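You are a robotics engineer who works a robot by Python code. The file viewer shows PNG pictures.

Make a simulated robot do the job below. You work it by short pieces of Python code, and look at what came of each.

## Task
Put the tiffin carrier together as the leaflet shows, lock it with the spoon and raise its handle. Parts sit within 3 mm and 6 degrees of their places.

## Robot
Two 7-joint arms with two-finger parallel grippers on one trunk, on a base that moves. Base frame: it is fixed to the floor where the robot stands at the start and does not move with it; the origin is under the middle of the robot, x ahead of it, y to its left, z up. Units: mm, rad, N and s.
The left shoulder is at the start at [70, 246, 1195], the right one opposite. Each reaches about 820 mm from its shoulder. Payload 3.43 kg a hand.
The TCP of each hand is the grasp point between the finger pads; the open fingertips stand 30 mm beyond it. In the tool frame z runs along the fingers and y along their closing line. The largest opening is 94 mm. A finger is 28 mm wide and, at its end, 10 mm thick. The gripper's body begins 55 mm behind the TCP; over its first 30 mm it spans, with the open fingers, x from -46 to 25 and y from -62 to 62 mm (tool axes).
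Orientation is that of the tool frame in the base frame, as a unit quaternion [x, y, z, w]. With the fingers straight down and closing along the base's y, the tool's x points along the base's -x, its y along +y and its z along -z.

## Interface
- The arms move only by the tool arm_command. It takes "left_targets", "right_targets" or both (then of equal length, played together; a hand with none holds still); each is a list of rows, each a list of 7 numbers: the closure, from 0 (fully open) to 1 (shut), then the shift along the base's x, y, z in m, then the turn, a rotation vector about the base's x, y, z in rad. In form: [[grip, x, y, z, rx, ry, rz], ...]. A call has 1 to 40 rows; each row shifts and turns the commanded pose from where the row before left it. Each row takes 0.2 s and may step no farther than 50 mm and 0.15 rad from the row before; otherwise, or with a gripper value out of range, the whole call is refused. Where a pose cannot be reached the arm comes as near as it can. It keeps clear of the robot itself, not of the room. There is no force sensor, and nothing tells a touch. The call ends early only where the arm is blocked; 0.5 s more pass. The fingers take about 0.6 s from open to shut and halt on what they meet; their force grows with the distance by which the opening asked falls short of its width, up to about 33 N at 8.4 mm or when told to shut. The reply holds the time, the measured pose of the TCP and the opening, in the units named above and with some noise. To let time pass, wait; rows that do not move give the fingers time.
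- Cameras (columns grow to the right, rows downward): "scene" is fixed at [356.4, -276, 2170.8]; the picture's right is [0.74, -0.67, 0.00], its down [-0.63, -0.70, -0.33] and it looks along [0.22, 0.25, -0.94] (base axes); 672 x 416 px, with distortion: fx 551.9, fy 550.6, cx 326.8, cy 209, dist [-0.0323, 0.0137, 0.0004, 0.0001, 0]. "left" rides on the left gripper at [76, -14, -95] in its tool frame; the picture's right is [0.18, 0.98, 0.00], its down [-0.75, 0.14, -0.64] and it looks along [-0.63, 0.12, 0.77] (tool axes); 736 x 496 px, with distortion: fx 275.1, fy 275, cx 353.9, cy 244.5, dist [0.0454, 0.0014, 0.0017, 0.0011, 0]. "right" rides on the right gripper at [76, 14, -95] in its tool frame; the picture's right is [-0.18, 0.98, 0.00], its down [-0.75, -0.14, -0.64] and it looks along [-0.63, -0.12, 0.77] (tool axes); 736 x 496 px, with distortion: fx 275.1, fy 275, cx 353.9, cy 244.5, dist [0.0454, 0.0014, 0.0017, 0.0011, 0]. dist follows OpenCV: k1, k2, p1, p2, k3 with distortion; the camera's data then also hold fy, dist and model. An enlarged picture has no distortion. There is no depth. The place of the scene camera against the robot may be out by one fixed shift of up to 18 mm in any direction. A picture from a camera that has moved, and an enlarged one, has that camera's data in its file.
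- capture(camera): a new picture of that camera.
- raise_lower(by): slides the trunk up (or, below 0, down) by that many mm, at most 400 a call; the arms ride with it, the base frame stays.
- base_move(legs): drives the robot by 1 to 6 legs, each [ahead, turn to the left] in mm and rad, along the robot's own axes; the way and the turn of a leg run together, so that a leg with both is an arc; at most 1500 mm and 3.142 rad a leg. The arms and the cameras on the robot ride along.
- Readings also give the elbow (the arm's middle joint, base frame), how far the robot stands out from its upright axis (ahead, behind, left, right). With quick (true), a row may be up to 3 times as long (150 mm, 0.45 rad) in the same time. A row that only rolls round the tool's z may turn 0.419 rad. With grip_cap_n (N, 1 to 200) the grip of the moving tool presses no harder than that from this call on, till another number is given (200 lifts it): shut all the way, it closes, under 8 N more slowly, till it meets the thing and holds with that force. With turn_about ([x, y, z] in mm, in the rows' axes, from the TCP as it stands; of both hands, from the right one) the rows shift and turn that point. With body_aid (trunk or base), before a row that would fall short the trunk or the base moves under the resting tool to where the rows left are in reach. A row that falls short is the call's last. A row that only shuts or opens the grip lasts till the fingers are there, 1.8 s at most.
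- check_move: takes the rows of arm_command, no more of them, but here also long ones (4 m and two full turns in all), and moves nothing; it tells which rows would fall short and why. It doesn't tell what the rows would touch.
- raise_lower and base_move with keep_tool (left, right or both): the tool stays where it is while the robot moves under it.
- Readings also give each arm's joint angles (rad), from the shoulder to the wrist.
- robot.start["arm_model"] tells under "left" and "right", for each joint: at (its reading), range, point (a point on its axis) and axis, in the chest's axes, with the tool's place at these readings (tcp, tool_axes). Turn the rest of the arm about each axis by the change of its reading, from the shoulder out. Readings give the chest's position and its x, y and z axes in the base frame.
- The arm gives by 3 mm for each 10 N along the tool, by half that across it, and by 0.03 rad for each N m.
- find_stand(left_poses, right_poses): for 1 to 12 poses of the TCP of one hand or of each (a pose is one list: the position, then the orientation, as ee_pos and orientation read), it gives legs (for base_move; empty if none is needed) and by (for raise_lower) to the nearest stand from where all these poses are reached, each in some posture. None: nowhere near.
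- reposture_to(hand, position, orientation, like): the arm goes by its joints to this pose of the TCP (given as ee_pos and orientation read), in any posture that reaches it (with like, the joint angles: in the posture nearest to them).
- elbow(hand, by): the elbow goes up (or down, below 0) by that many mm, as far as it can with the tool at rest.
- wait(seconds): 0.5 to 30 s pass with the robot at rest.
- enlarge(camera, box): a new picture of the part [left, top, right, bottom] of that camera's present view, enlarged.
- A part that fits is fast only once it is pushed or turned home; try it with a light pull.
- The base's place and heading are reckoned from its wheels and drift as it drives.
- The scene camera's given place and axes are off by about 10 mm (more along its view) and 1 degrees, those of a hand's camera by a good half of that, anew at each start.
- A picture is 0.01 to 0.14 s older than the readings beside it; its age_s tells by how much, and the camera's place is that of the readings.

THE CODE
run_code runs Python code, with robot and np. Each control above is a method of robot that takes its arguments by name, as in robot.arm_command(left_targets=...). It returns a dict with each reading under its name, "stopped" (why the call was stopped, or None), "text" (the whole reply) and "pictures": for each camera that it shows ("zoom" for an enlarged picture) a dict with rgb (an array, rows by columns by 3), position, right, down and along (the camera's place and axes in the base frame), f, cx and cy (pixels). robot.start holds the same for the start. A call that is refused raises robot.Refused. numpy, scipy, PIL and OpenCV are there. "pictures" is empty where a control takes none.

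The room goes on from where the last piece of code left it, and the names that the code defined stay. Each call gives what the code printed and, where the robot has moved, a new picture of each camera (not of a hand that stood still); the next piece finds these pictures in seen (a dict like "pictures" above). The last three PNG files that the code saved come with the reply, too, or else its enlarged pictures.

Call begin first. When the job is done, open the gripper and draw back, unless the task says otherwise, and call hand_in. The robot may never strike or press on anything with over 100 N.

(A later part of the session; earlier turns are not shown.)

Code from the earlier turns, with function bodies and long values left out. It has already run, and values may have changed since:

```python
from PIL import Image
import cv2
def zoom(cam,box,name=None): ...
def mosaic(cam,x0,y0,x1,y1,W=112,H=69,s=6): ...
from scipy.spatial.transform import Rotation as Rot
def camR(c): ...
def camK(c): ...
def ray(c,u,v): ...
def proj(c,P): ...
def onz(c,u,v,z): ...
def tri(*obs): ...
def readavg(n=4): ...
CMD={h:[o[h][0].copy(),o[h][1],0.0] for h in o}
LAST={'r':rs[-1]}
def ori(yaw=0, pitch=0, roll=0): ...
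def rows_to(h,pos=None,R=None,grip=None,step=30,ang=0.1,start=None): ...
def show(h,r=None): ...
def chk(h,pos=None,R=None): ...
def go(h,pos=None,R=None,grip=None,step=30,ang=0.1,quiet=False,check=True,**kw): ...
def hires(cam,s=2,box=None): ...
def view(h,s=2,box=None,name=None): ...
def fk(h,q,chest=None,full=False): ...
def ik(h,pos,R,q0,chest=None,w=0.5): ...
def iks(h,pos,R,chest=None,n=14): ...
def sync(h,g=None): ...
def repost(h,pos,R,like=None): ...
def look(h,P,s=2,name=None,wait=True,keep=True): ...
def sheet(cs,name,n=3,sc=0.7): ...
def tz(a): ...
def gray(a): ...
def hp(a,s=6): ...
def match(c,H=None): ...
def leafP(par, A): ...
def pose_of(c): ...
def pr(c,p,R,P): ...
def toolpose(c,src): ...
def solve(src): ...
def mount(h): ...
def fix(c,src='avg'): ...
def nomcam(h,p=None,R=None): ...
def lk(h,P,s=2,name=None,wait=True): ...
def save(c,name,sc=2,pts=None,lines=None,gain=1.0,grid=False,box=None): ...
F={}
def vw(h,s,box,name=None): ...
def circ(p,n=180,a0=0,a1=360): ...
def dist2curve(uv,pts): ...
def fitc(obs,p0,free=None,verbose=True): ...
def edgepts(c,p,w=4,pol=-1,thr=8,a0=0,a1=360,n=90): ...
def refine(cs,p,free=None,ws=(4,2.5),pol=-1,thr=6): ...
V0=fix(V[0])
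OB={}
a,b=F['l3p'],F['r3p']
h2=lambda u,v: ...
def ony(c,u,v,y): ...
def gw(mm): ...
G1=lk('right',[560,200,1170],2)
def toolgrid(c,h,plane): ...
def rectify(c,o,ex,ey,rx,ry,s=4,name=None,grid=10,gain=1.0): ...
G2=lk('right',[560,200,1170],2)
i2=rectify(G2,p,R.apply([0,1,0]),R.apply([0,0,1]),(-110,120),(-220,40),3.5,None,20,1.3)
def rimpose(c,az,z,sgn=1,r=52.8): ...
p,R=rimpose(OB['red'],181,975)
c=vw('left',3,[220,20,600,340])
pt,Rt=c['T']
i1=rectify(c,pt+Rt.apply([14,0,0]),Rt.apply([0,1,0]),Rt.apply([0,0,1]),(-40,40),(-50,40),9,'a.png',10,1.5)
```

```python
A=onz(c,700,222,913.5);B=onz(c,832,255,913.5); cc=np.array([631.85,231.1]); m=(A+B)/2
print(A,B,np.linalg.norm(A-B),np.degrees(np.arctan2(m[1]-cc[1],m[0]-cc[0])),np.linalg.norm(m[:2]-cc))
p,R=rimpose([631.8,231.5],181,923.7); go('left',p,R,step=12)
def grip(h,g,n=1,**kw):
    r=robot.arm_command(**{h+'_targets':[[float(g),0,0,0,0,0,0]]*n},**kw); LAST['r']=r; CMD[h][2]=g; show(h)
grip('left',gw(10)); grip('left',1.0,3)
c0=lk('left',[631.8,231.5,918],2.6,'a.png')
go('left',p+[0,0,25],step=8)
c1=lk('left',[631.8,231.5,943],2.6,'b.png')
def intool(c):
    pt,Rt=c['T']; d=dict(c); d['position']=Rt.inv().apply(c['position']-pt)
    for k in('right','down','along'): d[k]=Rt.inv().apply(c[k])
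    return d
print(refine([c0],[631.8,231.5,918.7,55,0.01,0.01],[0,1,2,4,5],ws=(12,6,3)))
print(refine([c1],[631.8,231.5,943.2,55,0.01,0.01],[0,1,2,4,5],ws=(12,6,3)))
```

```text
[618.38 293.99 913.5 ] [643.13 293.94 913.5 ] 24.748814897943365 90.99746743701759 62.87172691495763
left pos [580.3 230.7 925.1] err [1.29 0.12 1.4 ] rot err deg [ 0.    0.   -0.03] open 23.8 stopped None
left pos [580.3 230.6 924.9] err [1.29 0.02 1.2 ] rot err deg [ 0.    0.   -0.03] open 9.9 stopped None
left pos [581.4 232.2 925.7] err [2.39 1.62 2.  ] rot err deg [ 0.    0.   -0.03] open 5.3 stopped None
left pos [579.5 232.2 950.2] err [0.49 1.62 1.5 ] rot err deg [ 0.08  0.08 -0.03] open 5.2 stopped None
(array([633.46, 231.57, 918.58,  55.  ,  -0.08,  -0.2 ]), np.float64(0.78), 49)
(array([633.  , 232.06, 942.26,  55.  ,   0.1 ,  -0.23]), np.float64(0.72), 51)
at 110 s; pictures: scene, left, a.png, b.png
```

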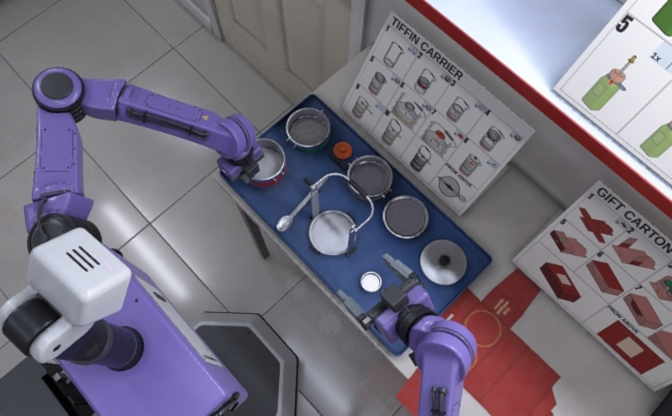

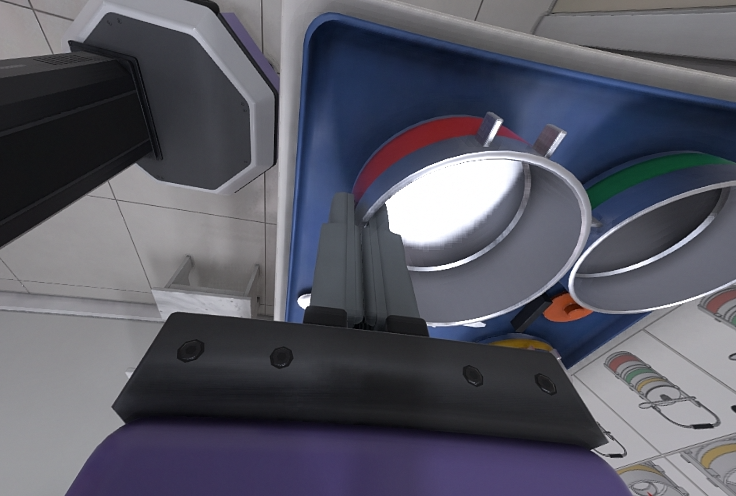

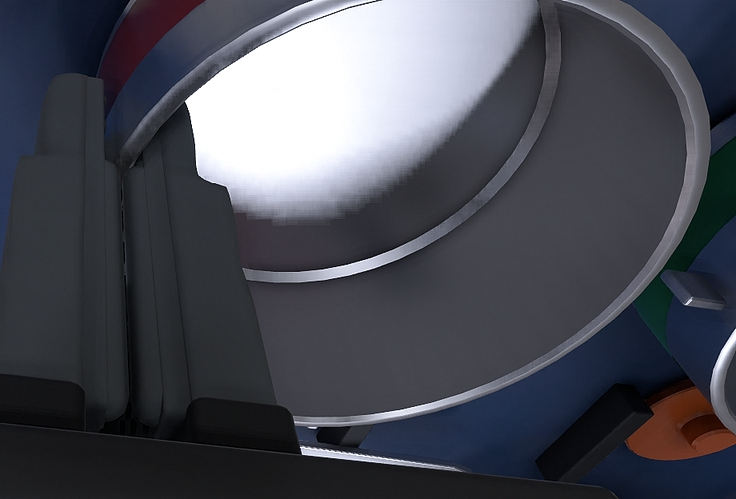

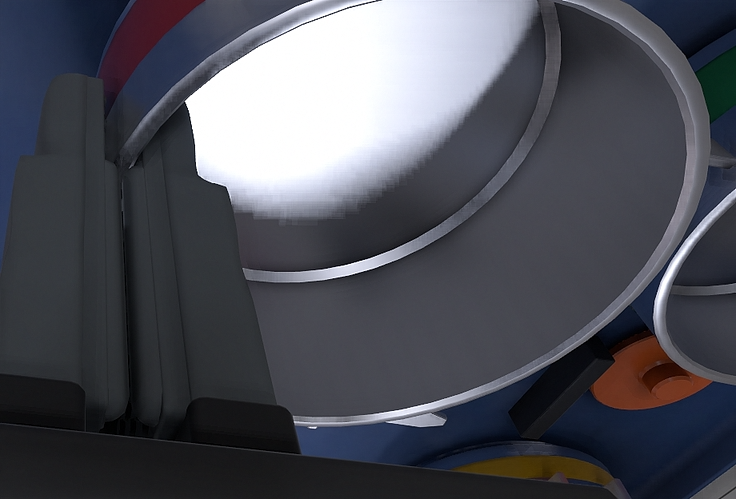

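```python
FR=np.array([643.6,-2.5,0.55])
def frP(P,fr=None):
    fr=FR if fr is None else fr
    return Rot.from_euler('z',fr[2],degrees=True).apply(np.array(P,float))+[fr[0],fr[1],0]
def postlines(fr=None):
    L=[]
    for y in(-61,-58,58,61):
        L.append(frP([[-10,y,875],[-10,y,1051],[-4,y,1063.3],[4,y,1063.3],[10,y,1051],[10,y,875]],fr))
        L.append(frP([[-6.5,y,1034],[-6.5,y,1039.6],[6.5,y,1039.6],[6.5,y,1034],[-6.5,y,1034]],fr))
    return L
go('left',[579,231,1150],step=30)
go('right',[653,-170,1135],ori(90,45))
T=frP([-53.3,0,1150]); 
go('left',T-[0.8,0.8,0],ori(-90+FR[2]),step=25)
c=vw('left',2.5,[280,40,640,340])
tin=refine([c],[FR[0],FR[1],1144,55,0.01,0.01],[0,1,2,4,5],ws=(14,6,3)); print(tin)
save(c,'a.png',1.5,lines=[circ(tin[0])]+postlines())
d=lk('right',[644,-62,1090],3); save(d,'b.png',1.5,lines=[circ(tin[0])]+postlines())
```

```text
left pos [ 580.7  231.9 1151.5] err [1.7 0.9 1.5] rot err deg [ 0.08  0.08 -0.03] open 4.9 stopped None
right pos [ 653.2 -169.3 1133.7] err [ 0.2  0.7 -1.3] rot err deg [ 0.11 -0.01  0.44] open 93.7 stopped None
left pos [ 589.8   -5.  1151.4] err [ 0.3  -1.19  1.4 ] rot err deg [ 0.   -0.16 -0.06] open 4.9 stopped None
(array([ 643.36,   -3.61, 1144.54,   55.  ,    0.32,    0.05]), np.float64(0.96), 53)
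at 117 s; pictures: scene, right, left, a.png, b.png
```

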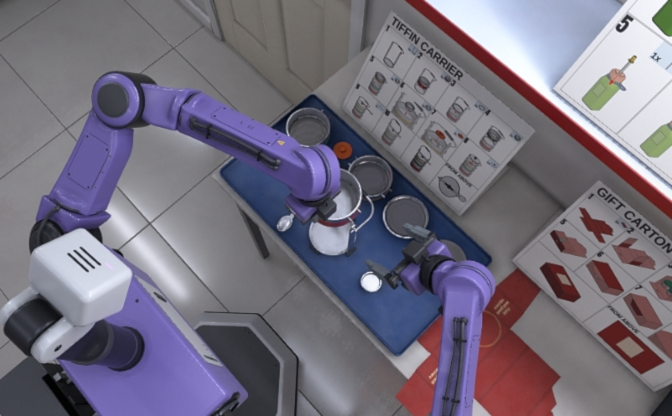

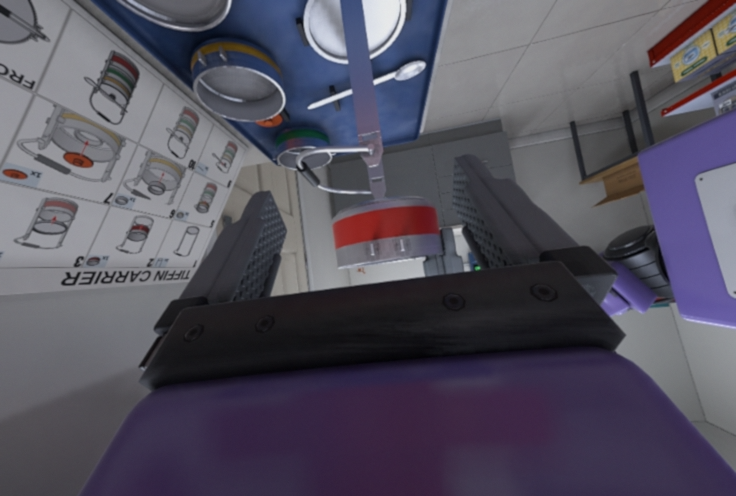

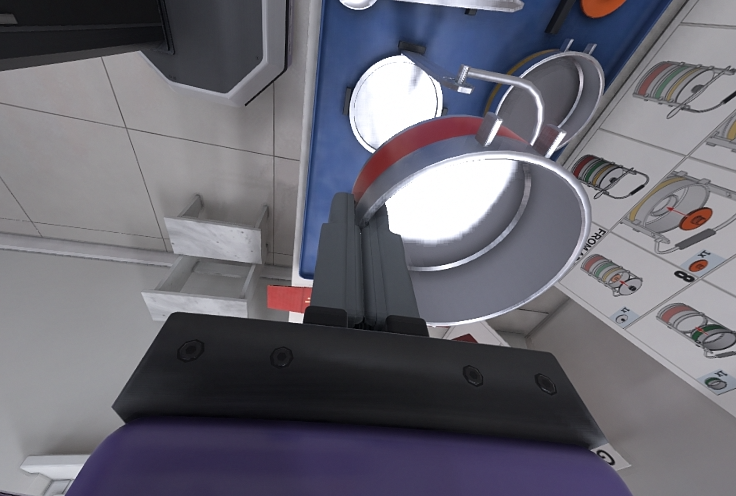

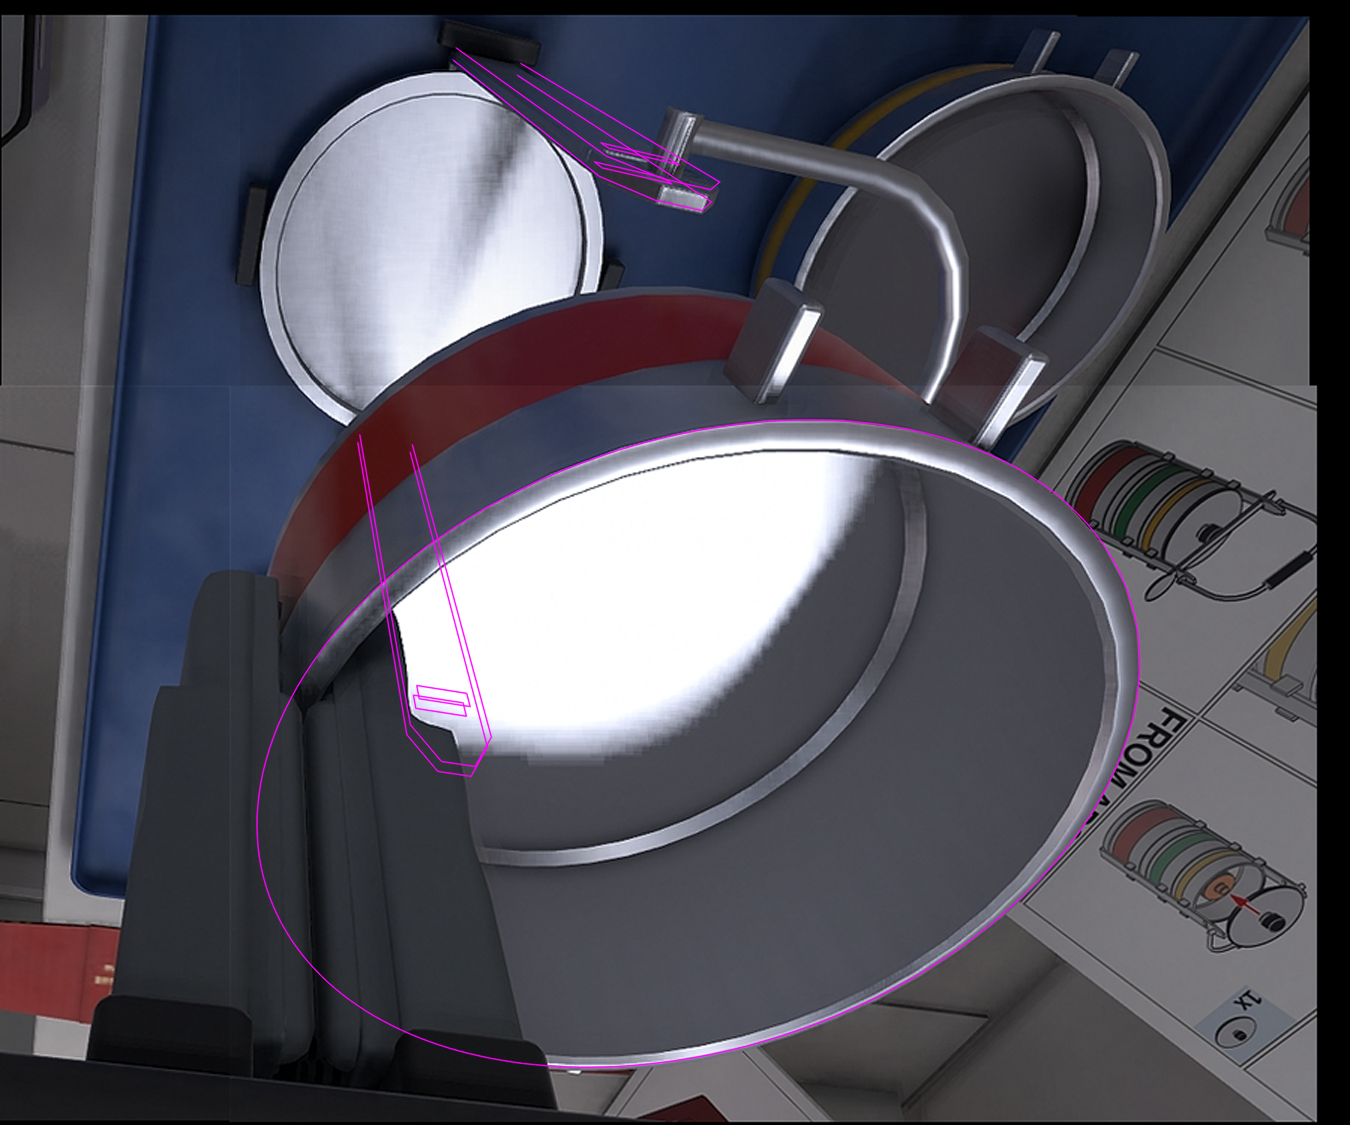

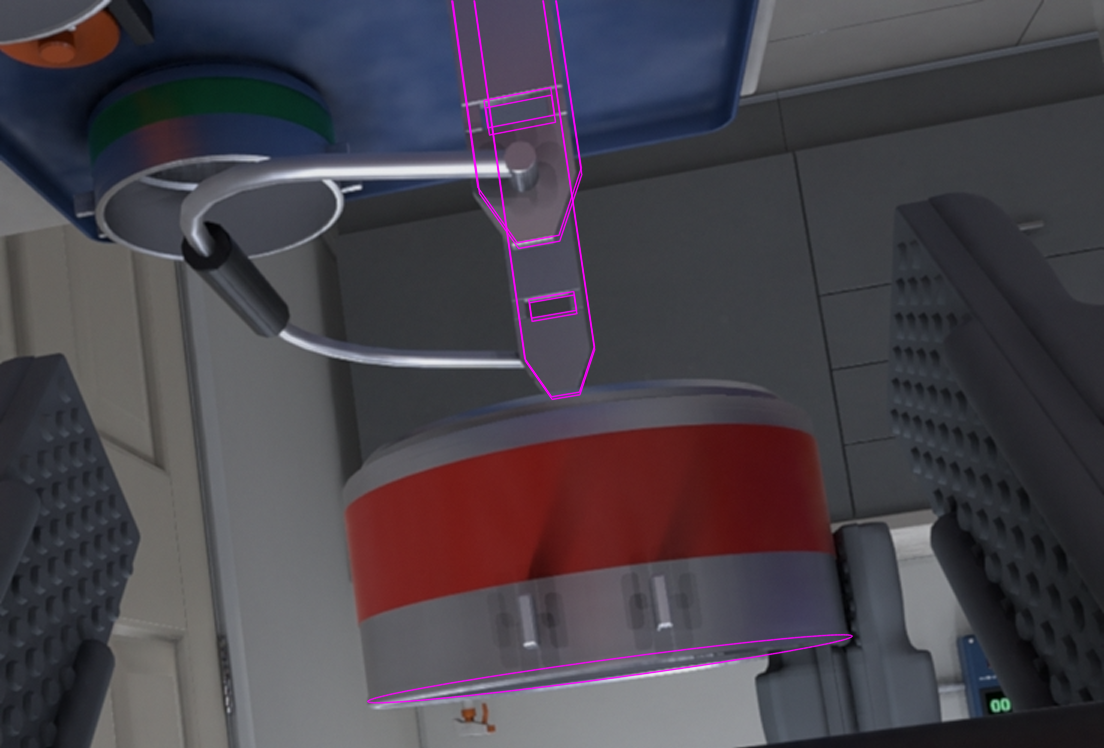

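```python
def mv(h,d,**kw): return go(h,CMD[h][0]+np.array(d,float),**kw)
mv('left',[0.3,0.6,-30],step=10)
mv('left',[0,0,-36],step=6)
def lugs(cen,z,yaw):
    L=[];R=Rot.from_euler('z',yaw,degrees=True)
    for sx in(-1,1):
        for sy in(-1,1):
            L.append(R.apply([[sx*11,sy*54,-5],[sx*11,sy*63,-5],[sx*14,sy*63,-5],[sx*14,sy*53,-5]])+[cen[0],cen[1],z])
    return L
def both(z,sc=1.0):
    c=lk('left',[643,60,z],4.5); d=lk('right',[644,-62,z],6,None,False)
    i1=rectify(c,frP([0,0,z]),[1,0,0],[0,1,0],(-30,30),(45,80),14,None,5,1.2)
    i2=rectify(d,frP([0,-61,0]),[1,0,0],[0,0,-1],(-30,30),(-z-18,-z+17),14,None,5,1.5)
    Image.fromarray(np.hstack([i1,i2])).save('a.png'); return c,d
c,d=both(1063.3); save(c,'b.png',1.5,lines=postlines())
```

```text
left pos [ 589.7   -2.  1120.1] err [-0.1   1.21  0.1 ] rot err deg [ 0.   -0.16 -0.06] open 4.9 stopped None
left pos [ 591.4   -2.  1083.7] err [ 1.6   1.21 -0.3 ] rot err deg [-0.08 -0.08 -0.06] open 4.9 stopped None
at 120 s; pictures: scene, left, a.png, b.png
```

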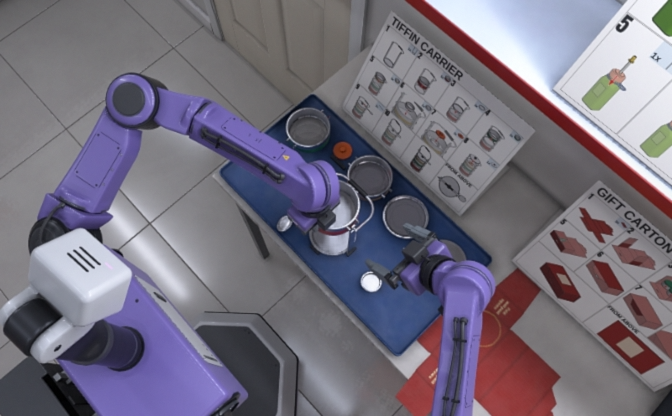

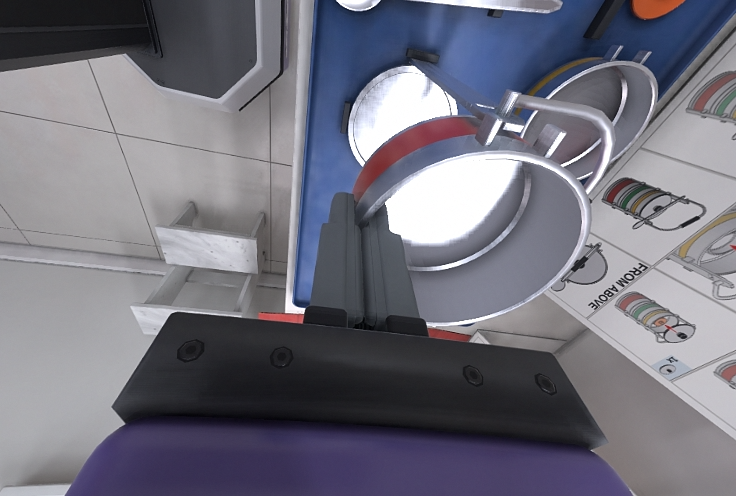

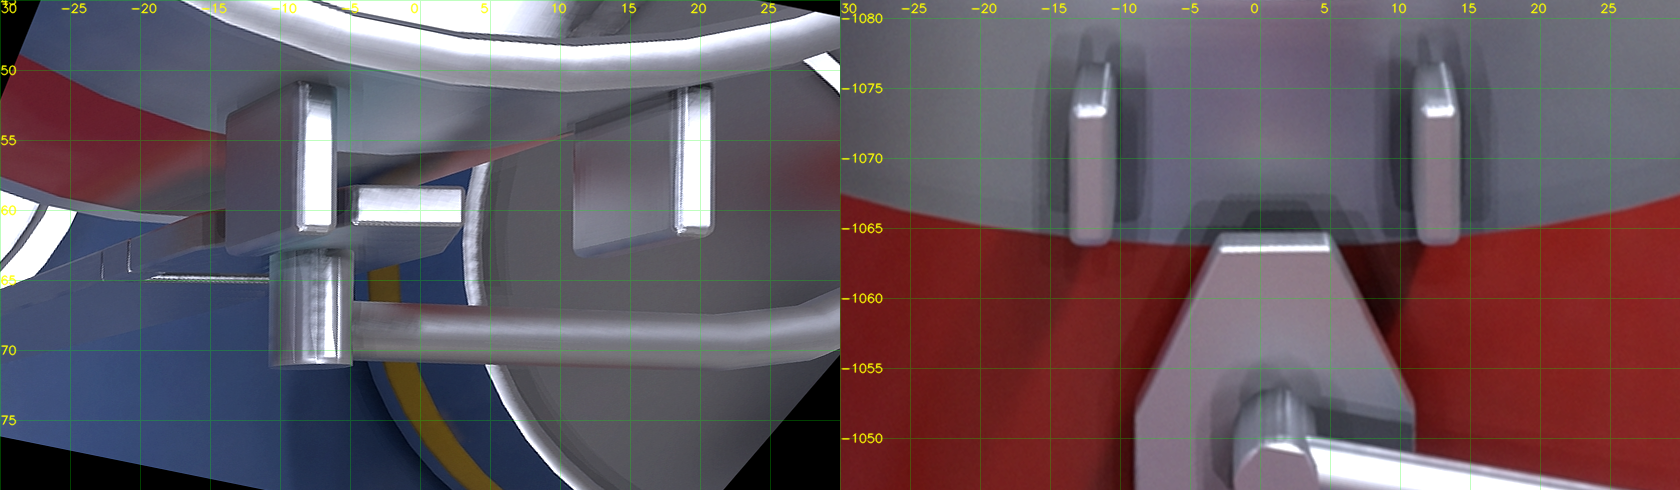

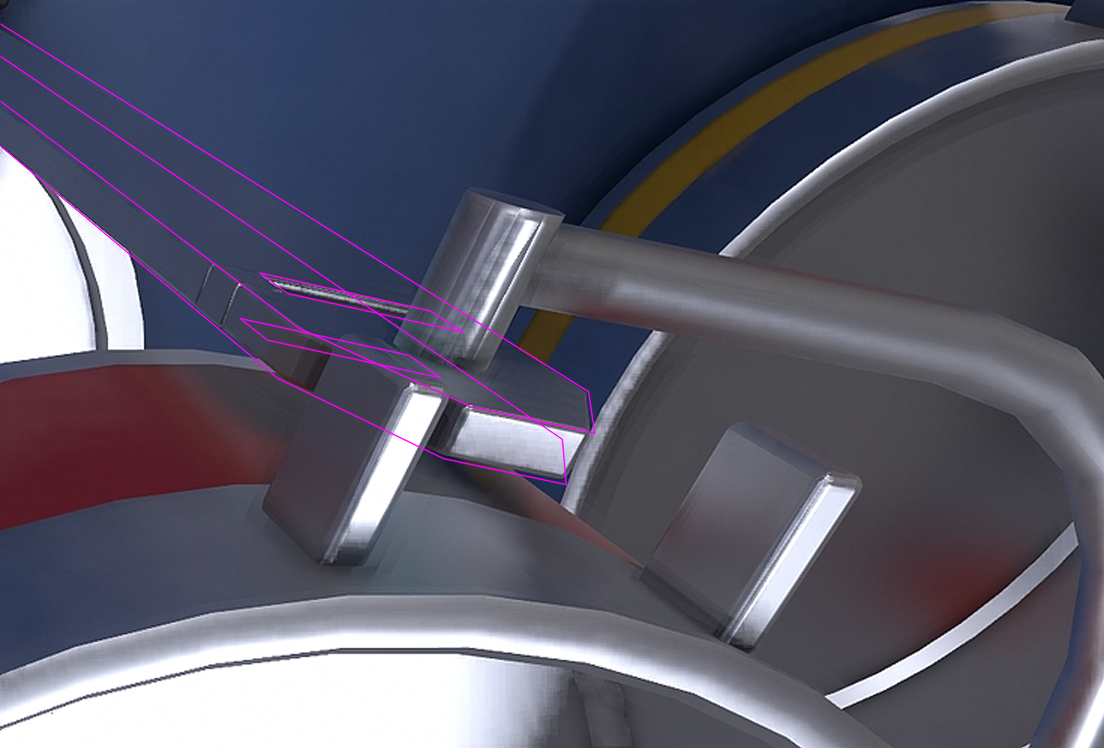

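```python
def turn(h,deg,about,d=(0,0,0),axis='z',**kw):
    Rr=Rot.from_euler(axis,deg,degrees=True); a=np.array(about,float)
    return go(h,a+Rr.apply(CMD[h][0]-a)+np.array(d,float),Rr*CMD[h][1],**kw)
turn('left',0.6,[FR[0],FR[1],0])
mv('left',[0,0,-24],step=4)
c,d=both(1045)
```

```text
left pos [ 591.6   -1.9 1083.4] err [ 1.79  1.87 -0.6 ] rot err deg [ 0.    0.   -0.18] open 4.9 stopped None
left pos [ 592.2   -2.9 1061.2] err [2.39 0.87 1.2 ] rot err deg [ 0.    0.   -0.18] open 4.9 stopped None
at 123 s; pictures: scene, left, a.png
```

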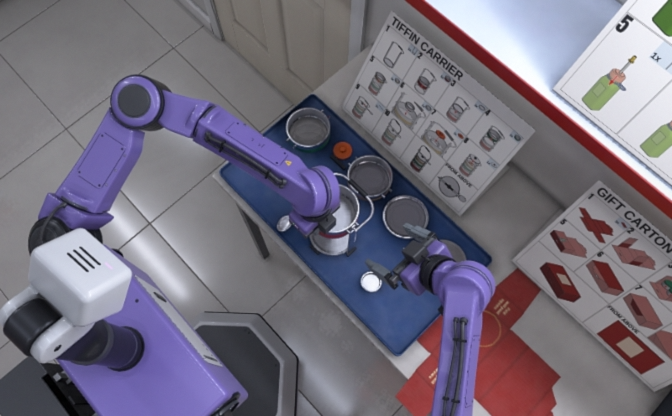

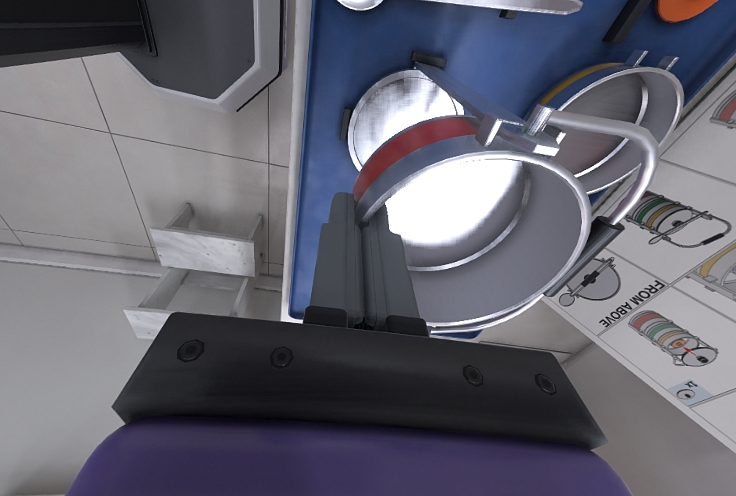

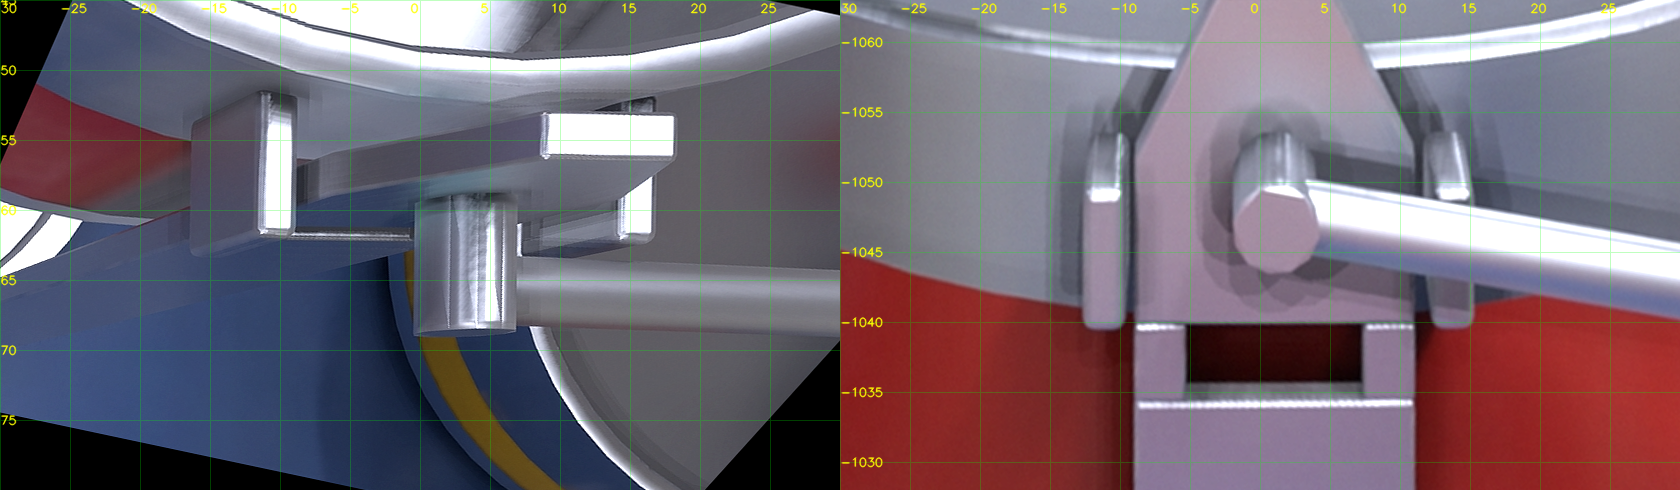

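```python
mv('left',[0,0,-60],step=8)
go('right',[653,-160,990],ori(90,45))
c,d=both(985)
```

```text
left pos [ 591.    -2.4 1000.5] err [1.19 1.37 0.5 ] rot err deg [ 0.    0.   -0.18] open 4.9 stopped None
right pos [ 653.1 -159.6  989.5] err [ 0.1  0.4 -0.5] rot err deg [ 0.23 -0.12  0.3 ] open 93.7 stopped None
at 127 s; pictures: scene, right, left, a.png
```

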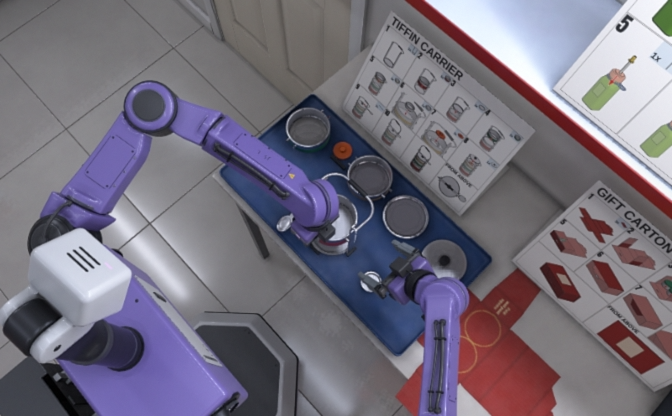

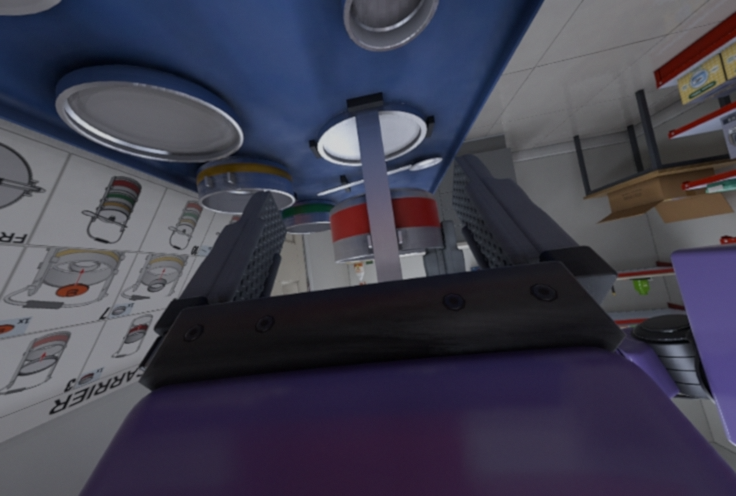

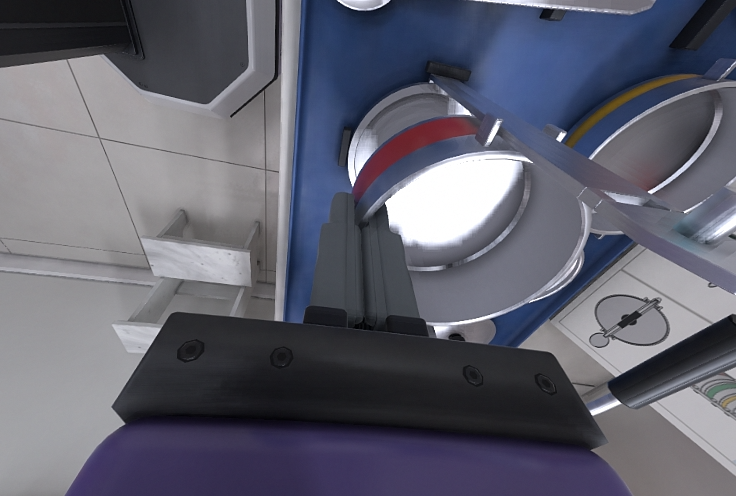

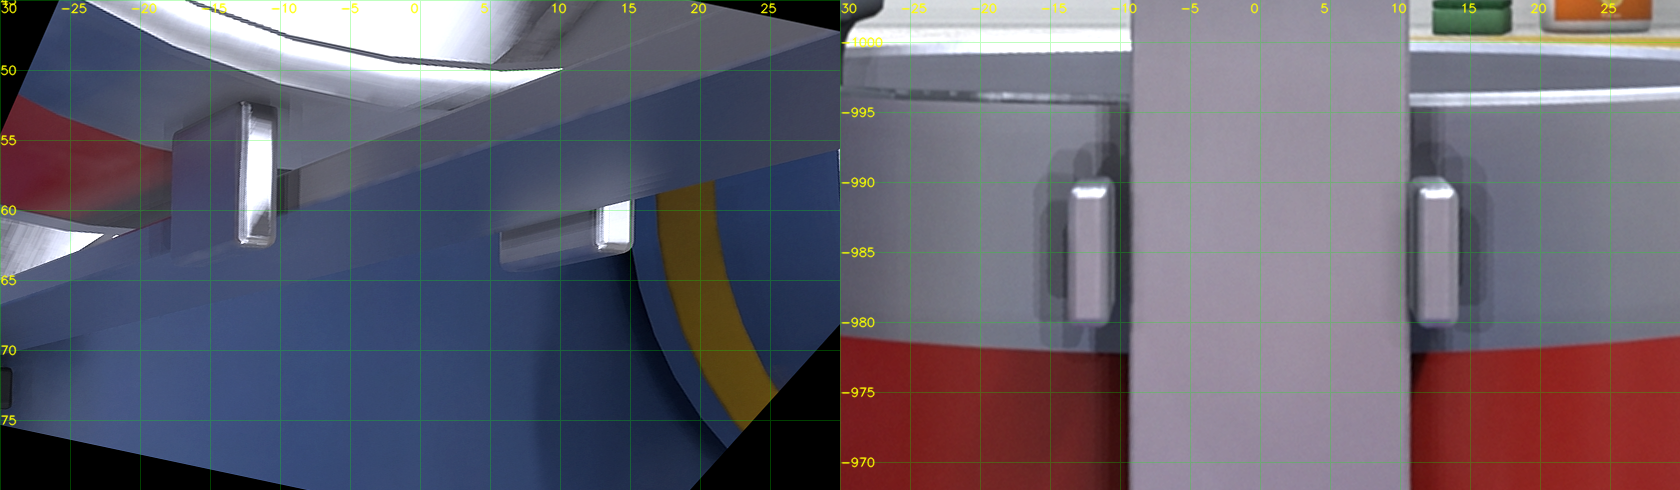

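```python
go('left',[*CMD['left'][0][:2],940],step=8)
c,d=both(925)
d=lk('right',[644,-20,895],2.6,None,False); save(d,'b.png',2,gain=1.4)
```

```text
left pos [591.7  -2.2 940.5] err [1.89 1.57 0.5 ] rot err deg [ 0.    0.   -0.18] open 4.9 stopped None
at 130 s; pictures: scene, left, a.png, b.png
```

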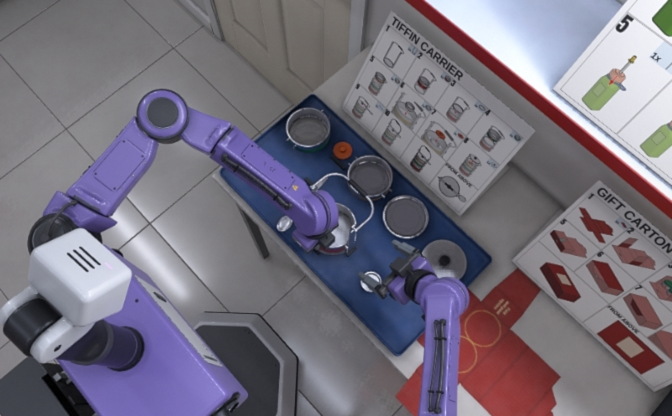

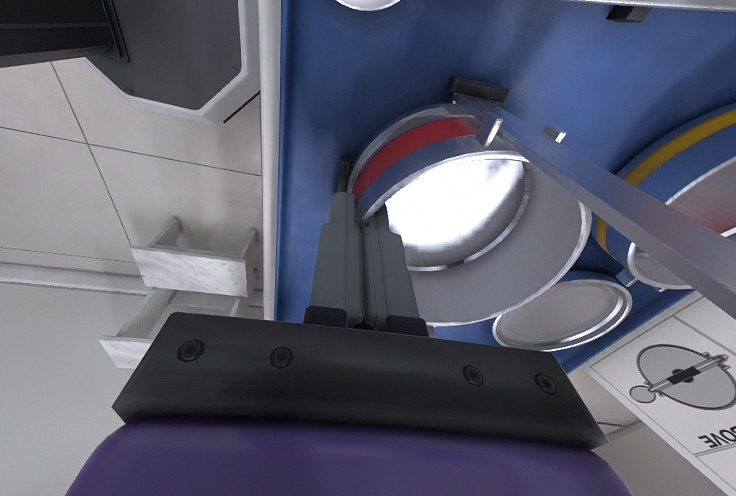

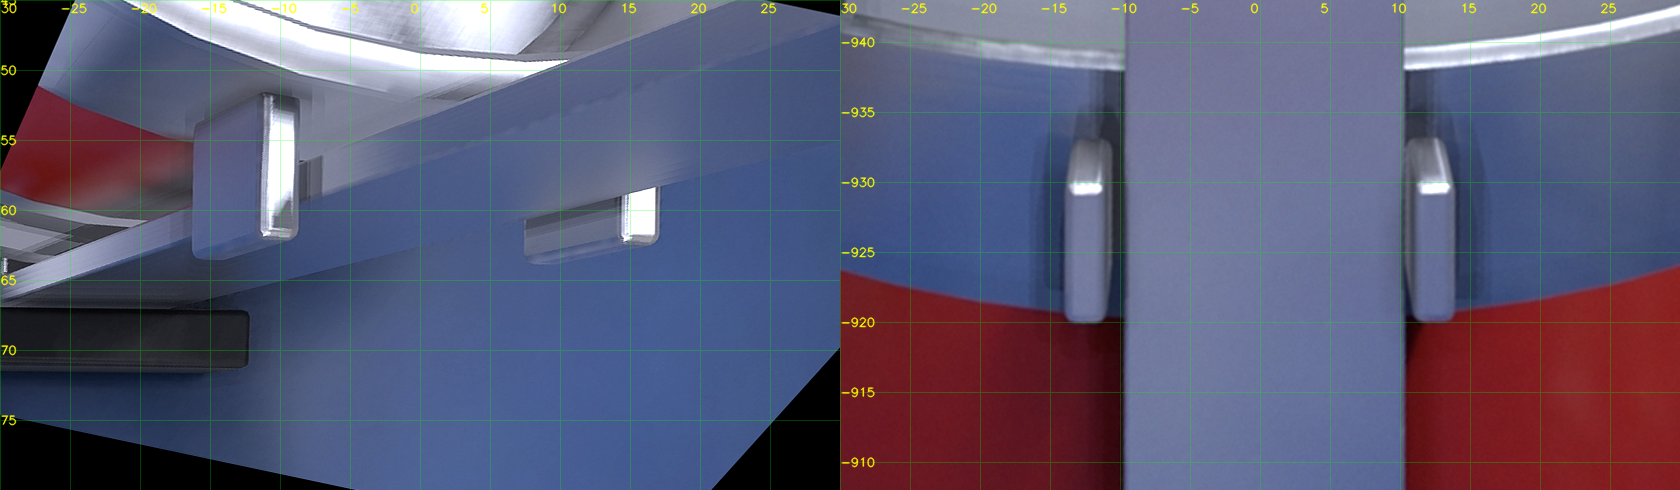

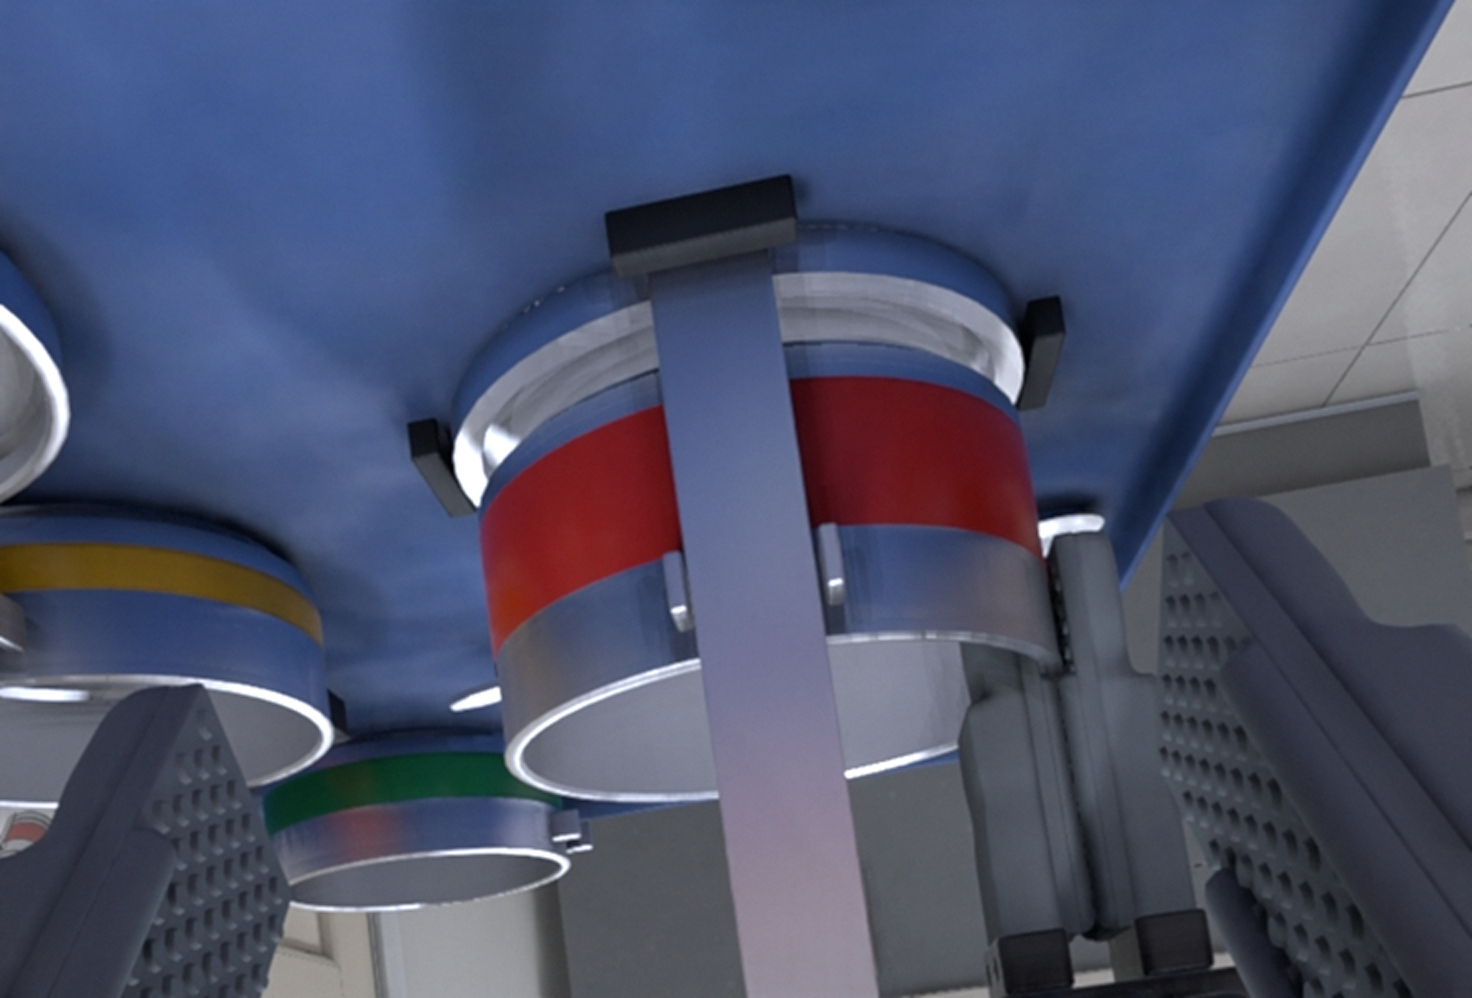

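```python
def refcam(d,ref):
    e=dict(d)
    for k in('position','right','down','along'): e[k]=ref[k]
    return e
def lugz(d,z0,x=(-16,-10.5)):
    im=gray(rectify(d,frP([0,-63,0]),[1,0,0],[0,0,-1],x,(-z0-12,-z0+12),10,None,0)).astype(float)
    pr_=np.sort(im,1)[:,-15:].mean(1); return z0+12-pr_.argmax()/10
dref=lk('right',[644,-62,920],6,None,False)
print(lugz(dref,925))
for z in(934,931,929,927.5):
    go('left',[*CMD['left'][0][:2],z],step=2)
    d=refcam(lk('right',[644,-62,920],6),dref); print(z,lugz(d,z-12))
c=lk('left',[643,0,923],2.2,'a.png',False)
d=lk('right',[644,-20,895],2.6,None,False); save(d,'b.png',2,gain=1.4)
```

```text
930.3
left pos [591.8  -2.2 935.4] err [1.99 1.57 1.4 ] rot err deg [ 0.    0.   -0.18] open 4.9 stopped None
934 924.1
left pos [591.6  -2.6 932.7] err [1.79 1.17 1.7 ] rot err deg [ 0.    0.   -0.18] open 4.9 stopped None
931 921.5
left pos [590.9  -2.6 930.7] err [1.09 1.17 1.7 ] rot err deg [ 0.    0.   -0.18] open 4.9 stopped None
929 920.0
left pos [590.9  -2.6 930.6] err [1.09 1.17 3.1 ] rot err deg [ 0.    0.   -0.18] open 4.9 stopped None
927.5 919.6
at 136 s; pictures: scene, left, a.png, b.png
```

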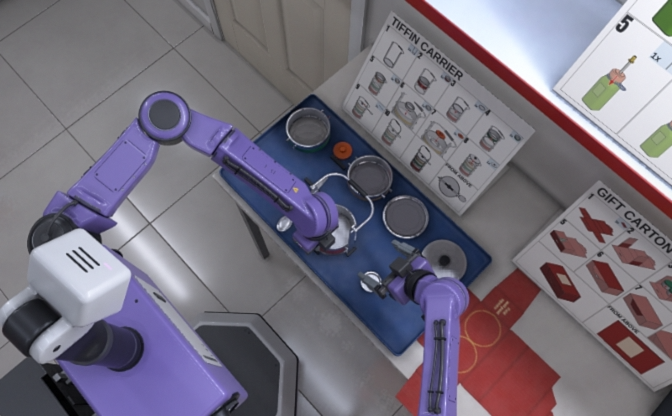

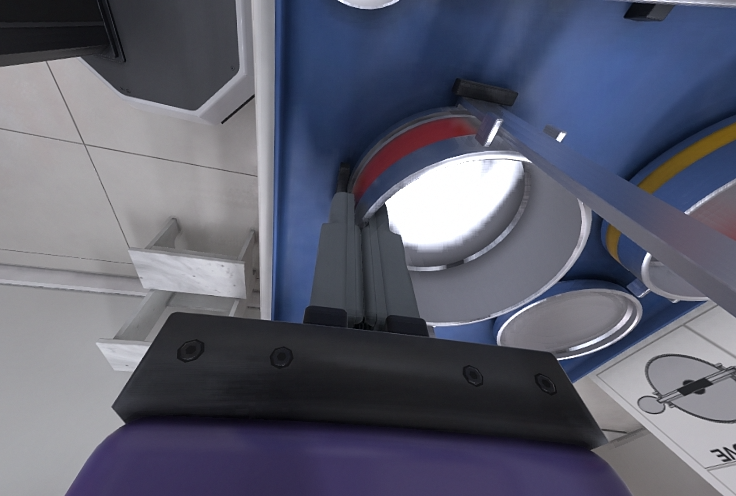

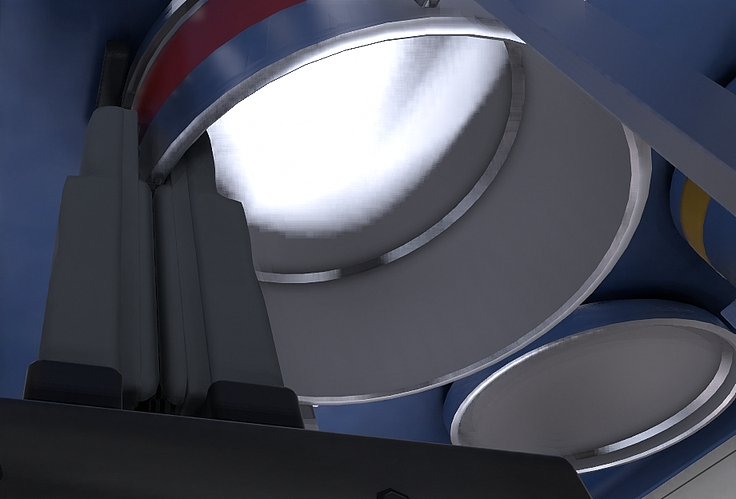

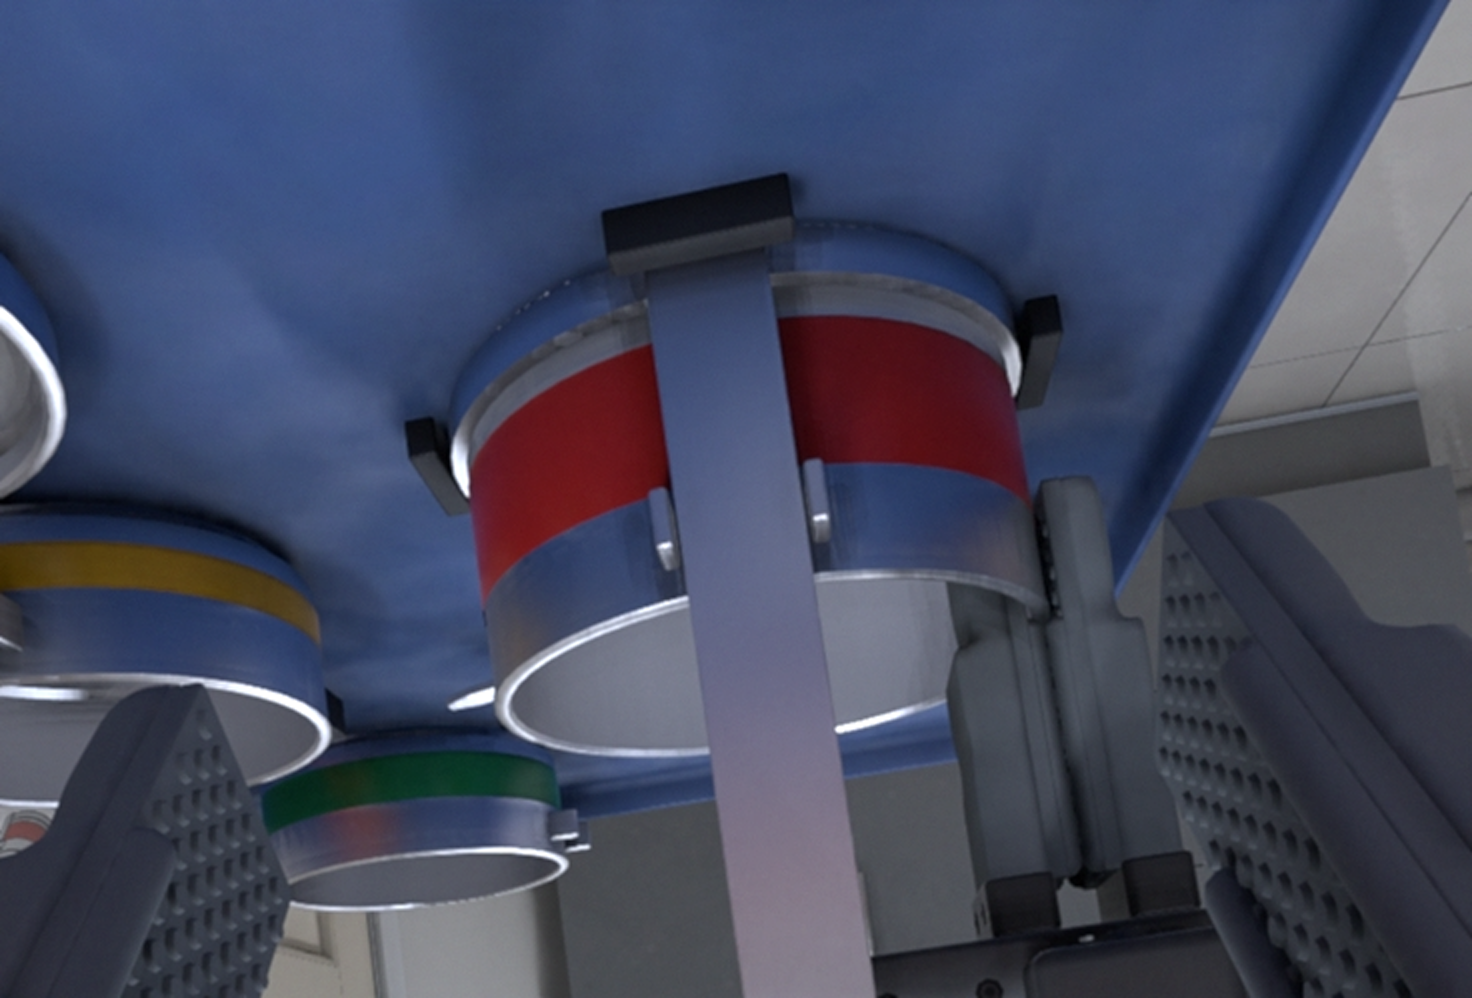

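```python
mv('left',[0,0,1.0])
grip('left',gw(20),3)
mv('left',[0,0,50],step=10)
c=lk('left',[643,0,924],2.2,'a.png'); d=lk('right',[644,-20,895],2.6,None,False)
print(refine([c],[643.6,-2.5,924.5,55,.01,.01],[0,1,2,4,5],ws=(8,4,2.5)),refine([d],[643.6,-2.5,924.5,55,.01,.01],[0,1,2,4,5],ws=(6,3,2)))
go('left',[585,-3,1130],step=20)
go('left',[620,230,1130])
```

```text
left pos [590.9  -2.7 930.6] err [1.09 1.07 2.1 ] rot err deg [ 0.    0.   -0.18] open 4.9 stopped None
left pos [593.5  -2.  930.2] err [3.69 1.77 1.7 ] rot err deg [ 0.    0.   -0.18] open 19.9 stopped None
left pos [591.1  -2.4 978.6] err [1.29 1.37 0.1 ] rot err deg [-0.08 -0.08 -0.18] open 19.9 stopped None
(array([644.4 ,  -2.29, 923.6 ,  55.  ,   0.62,   0.09]), np.float64(0.55), 65) (array([643.49,   1.8 , 924.31,  55.  ,   0.35,  -0.18]), np.float64(0.78), 77)
left pos [ 586.4   -2.5 1129.5] err [ 1.4  0.5 -0.5] rot err deg [-0.08 -0.08 -0.18] open 19.9 stopped None
left pos [ 621.2  230.6 1129.2] err [ 1.2  0.6 -0.8] rot err deg [-0.08 -0.08 -0.18] open 19.9 stopped None
at 143 s; pictures: scene, left, a.png
```

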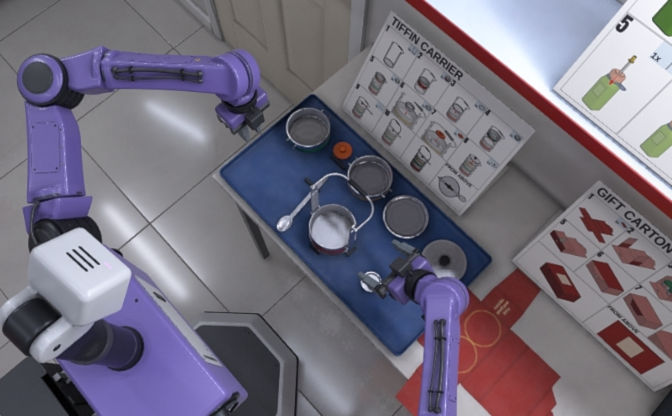

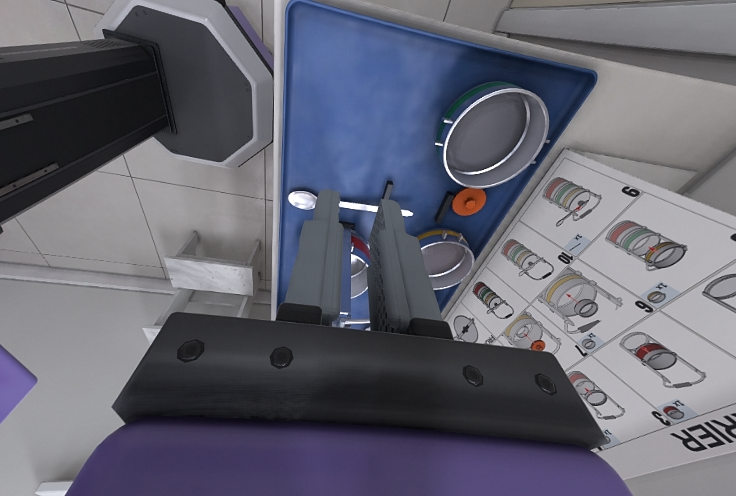

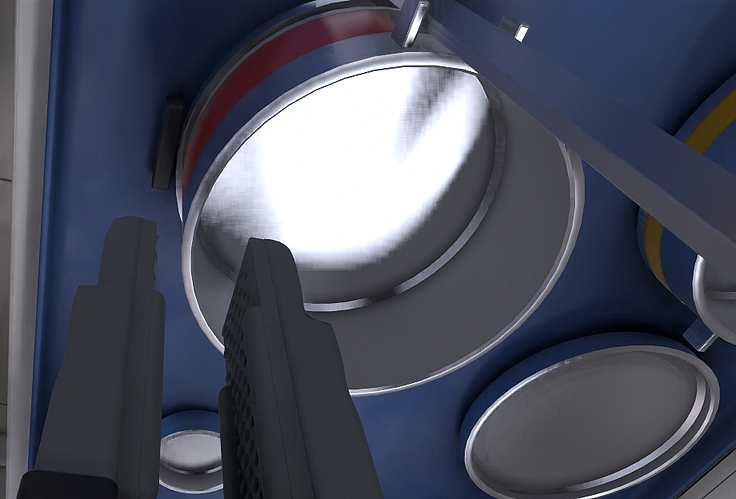

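```python
go('right',[680,-200,1030],ori(100,20),grip=gw(22))
p,R=rimpose(OB['plate'],220,950,-1,53.2)
print(chk('right',p,R)['text'])
go('right',p+[0,-20,60],R); go('right',p,R,step=15)
print(LAST['r']['right_joint angles'])
c=vw('right',3,[160,60,480,330])
pl=refine([c],OB['plate'],[0,1,2],ws=(10,4,2.5)); print(pl,OB['plate'])
pt,Rt=c['T']
rectify(c,pt+Rt.apply([14,0,0]),Rt.apply([0,1,0]),Rt.apply([0,0,1]),(-40,40),(-30,40),9,'a.png',10,1.5)
q=pl[0]
save(c,'b.png',1.5,lines=[circ(q,40,0,60),circ([q[0],q[1],q[2]-9,52.5],40,100,160),circ([q[0],q[1],q[2]-14,47.5],40,100,130)],gain=1.3)
```

```text
right pos [ 679.6 -199.3 1031.5] err [-0.4  0.7  1.5] rot err deg [ 0.09  0.08 -0.11] open 21.7 stopped None
every row is in reach
right pos [ 760.5 -148.2 1008.7] err [ 1.01  2.04 -1.3 ] rot err deg [-0.06  0.15  0.1 ] open 21.7 stopped None
right pos [ 759.8 -129.8  949.6] err [ 0.31  0.44 -0.4 ] rot err deg [0.05 0.1  0.05] open 21.7 stopped None
[1.47, 0.38, 1.573, 1.091, -1.072, -1.805, -0.993]
(array([799.82, -95.62, 880.95,  55.04]), np.float64(0.3), 78) [800.25 -96.04 880.6   55.04]
at 149 s; pictures: scene, right, a.png, b.png
```

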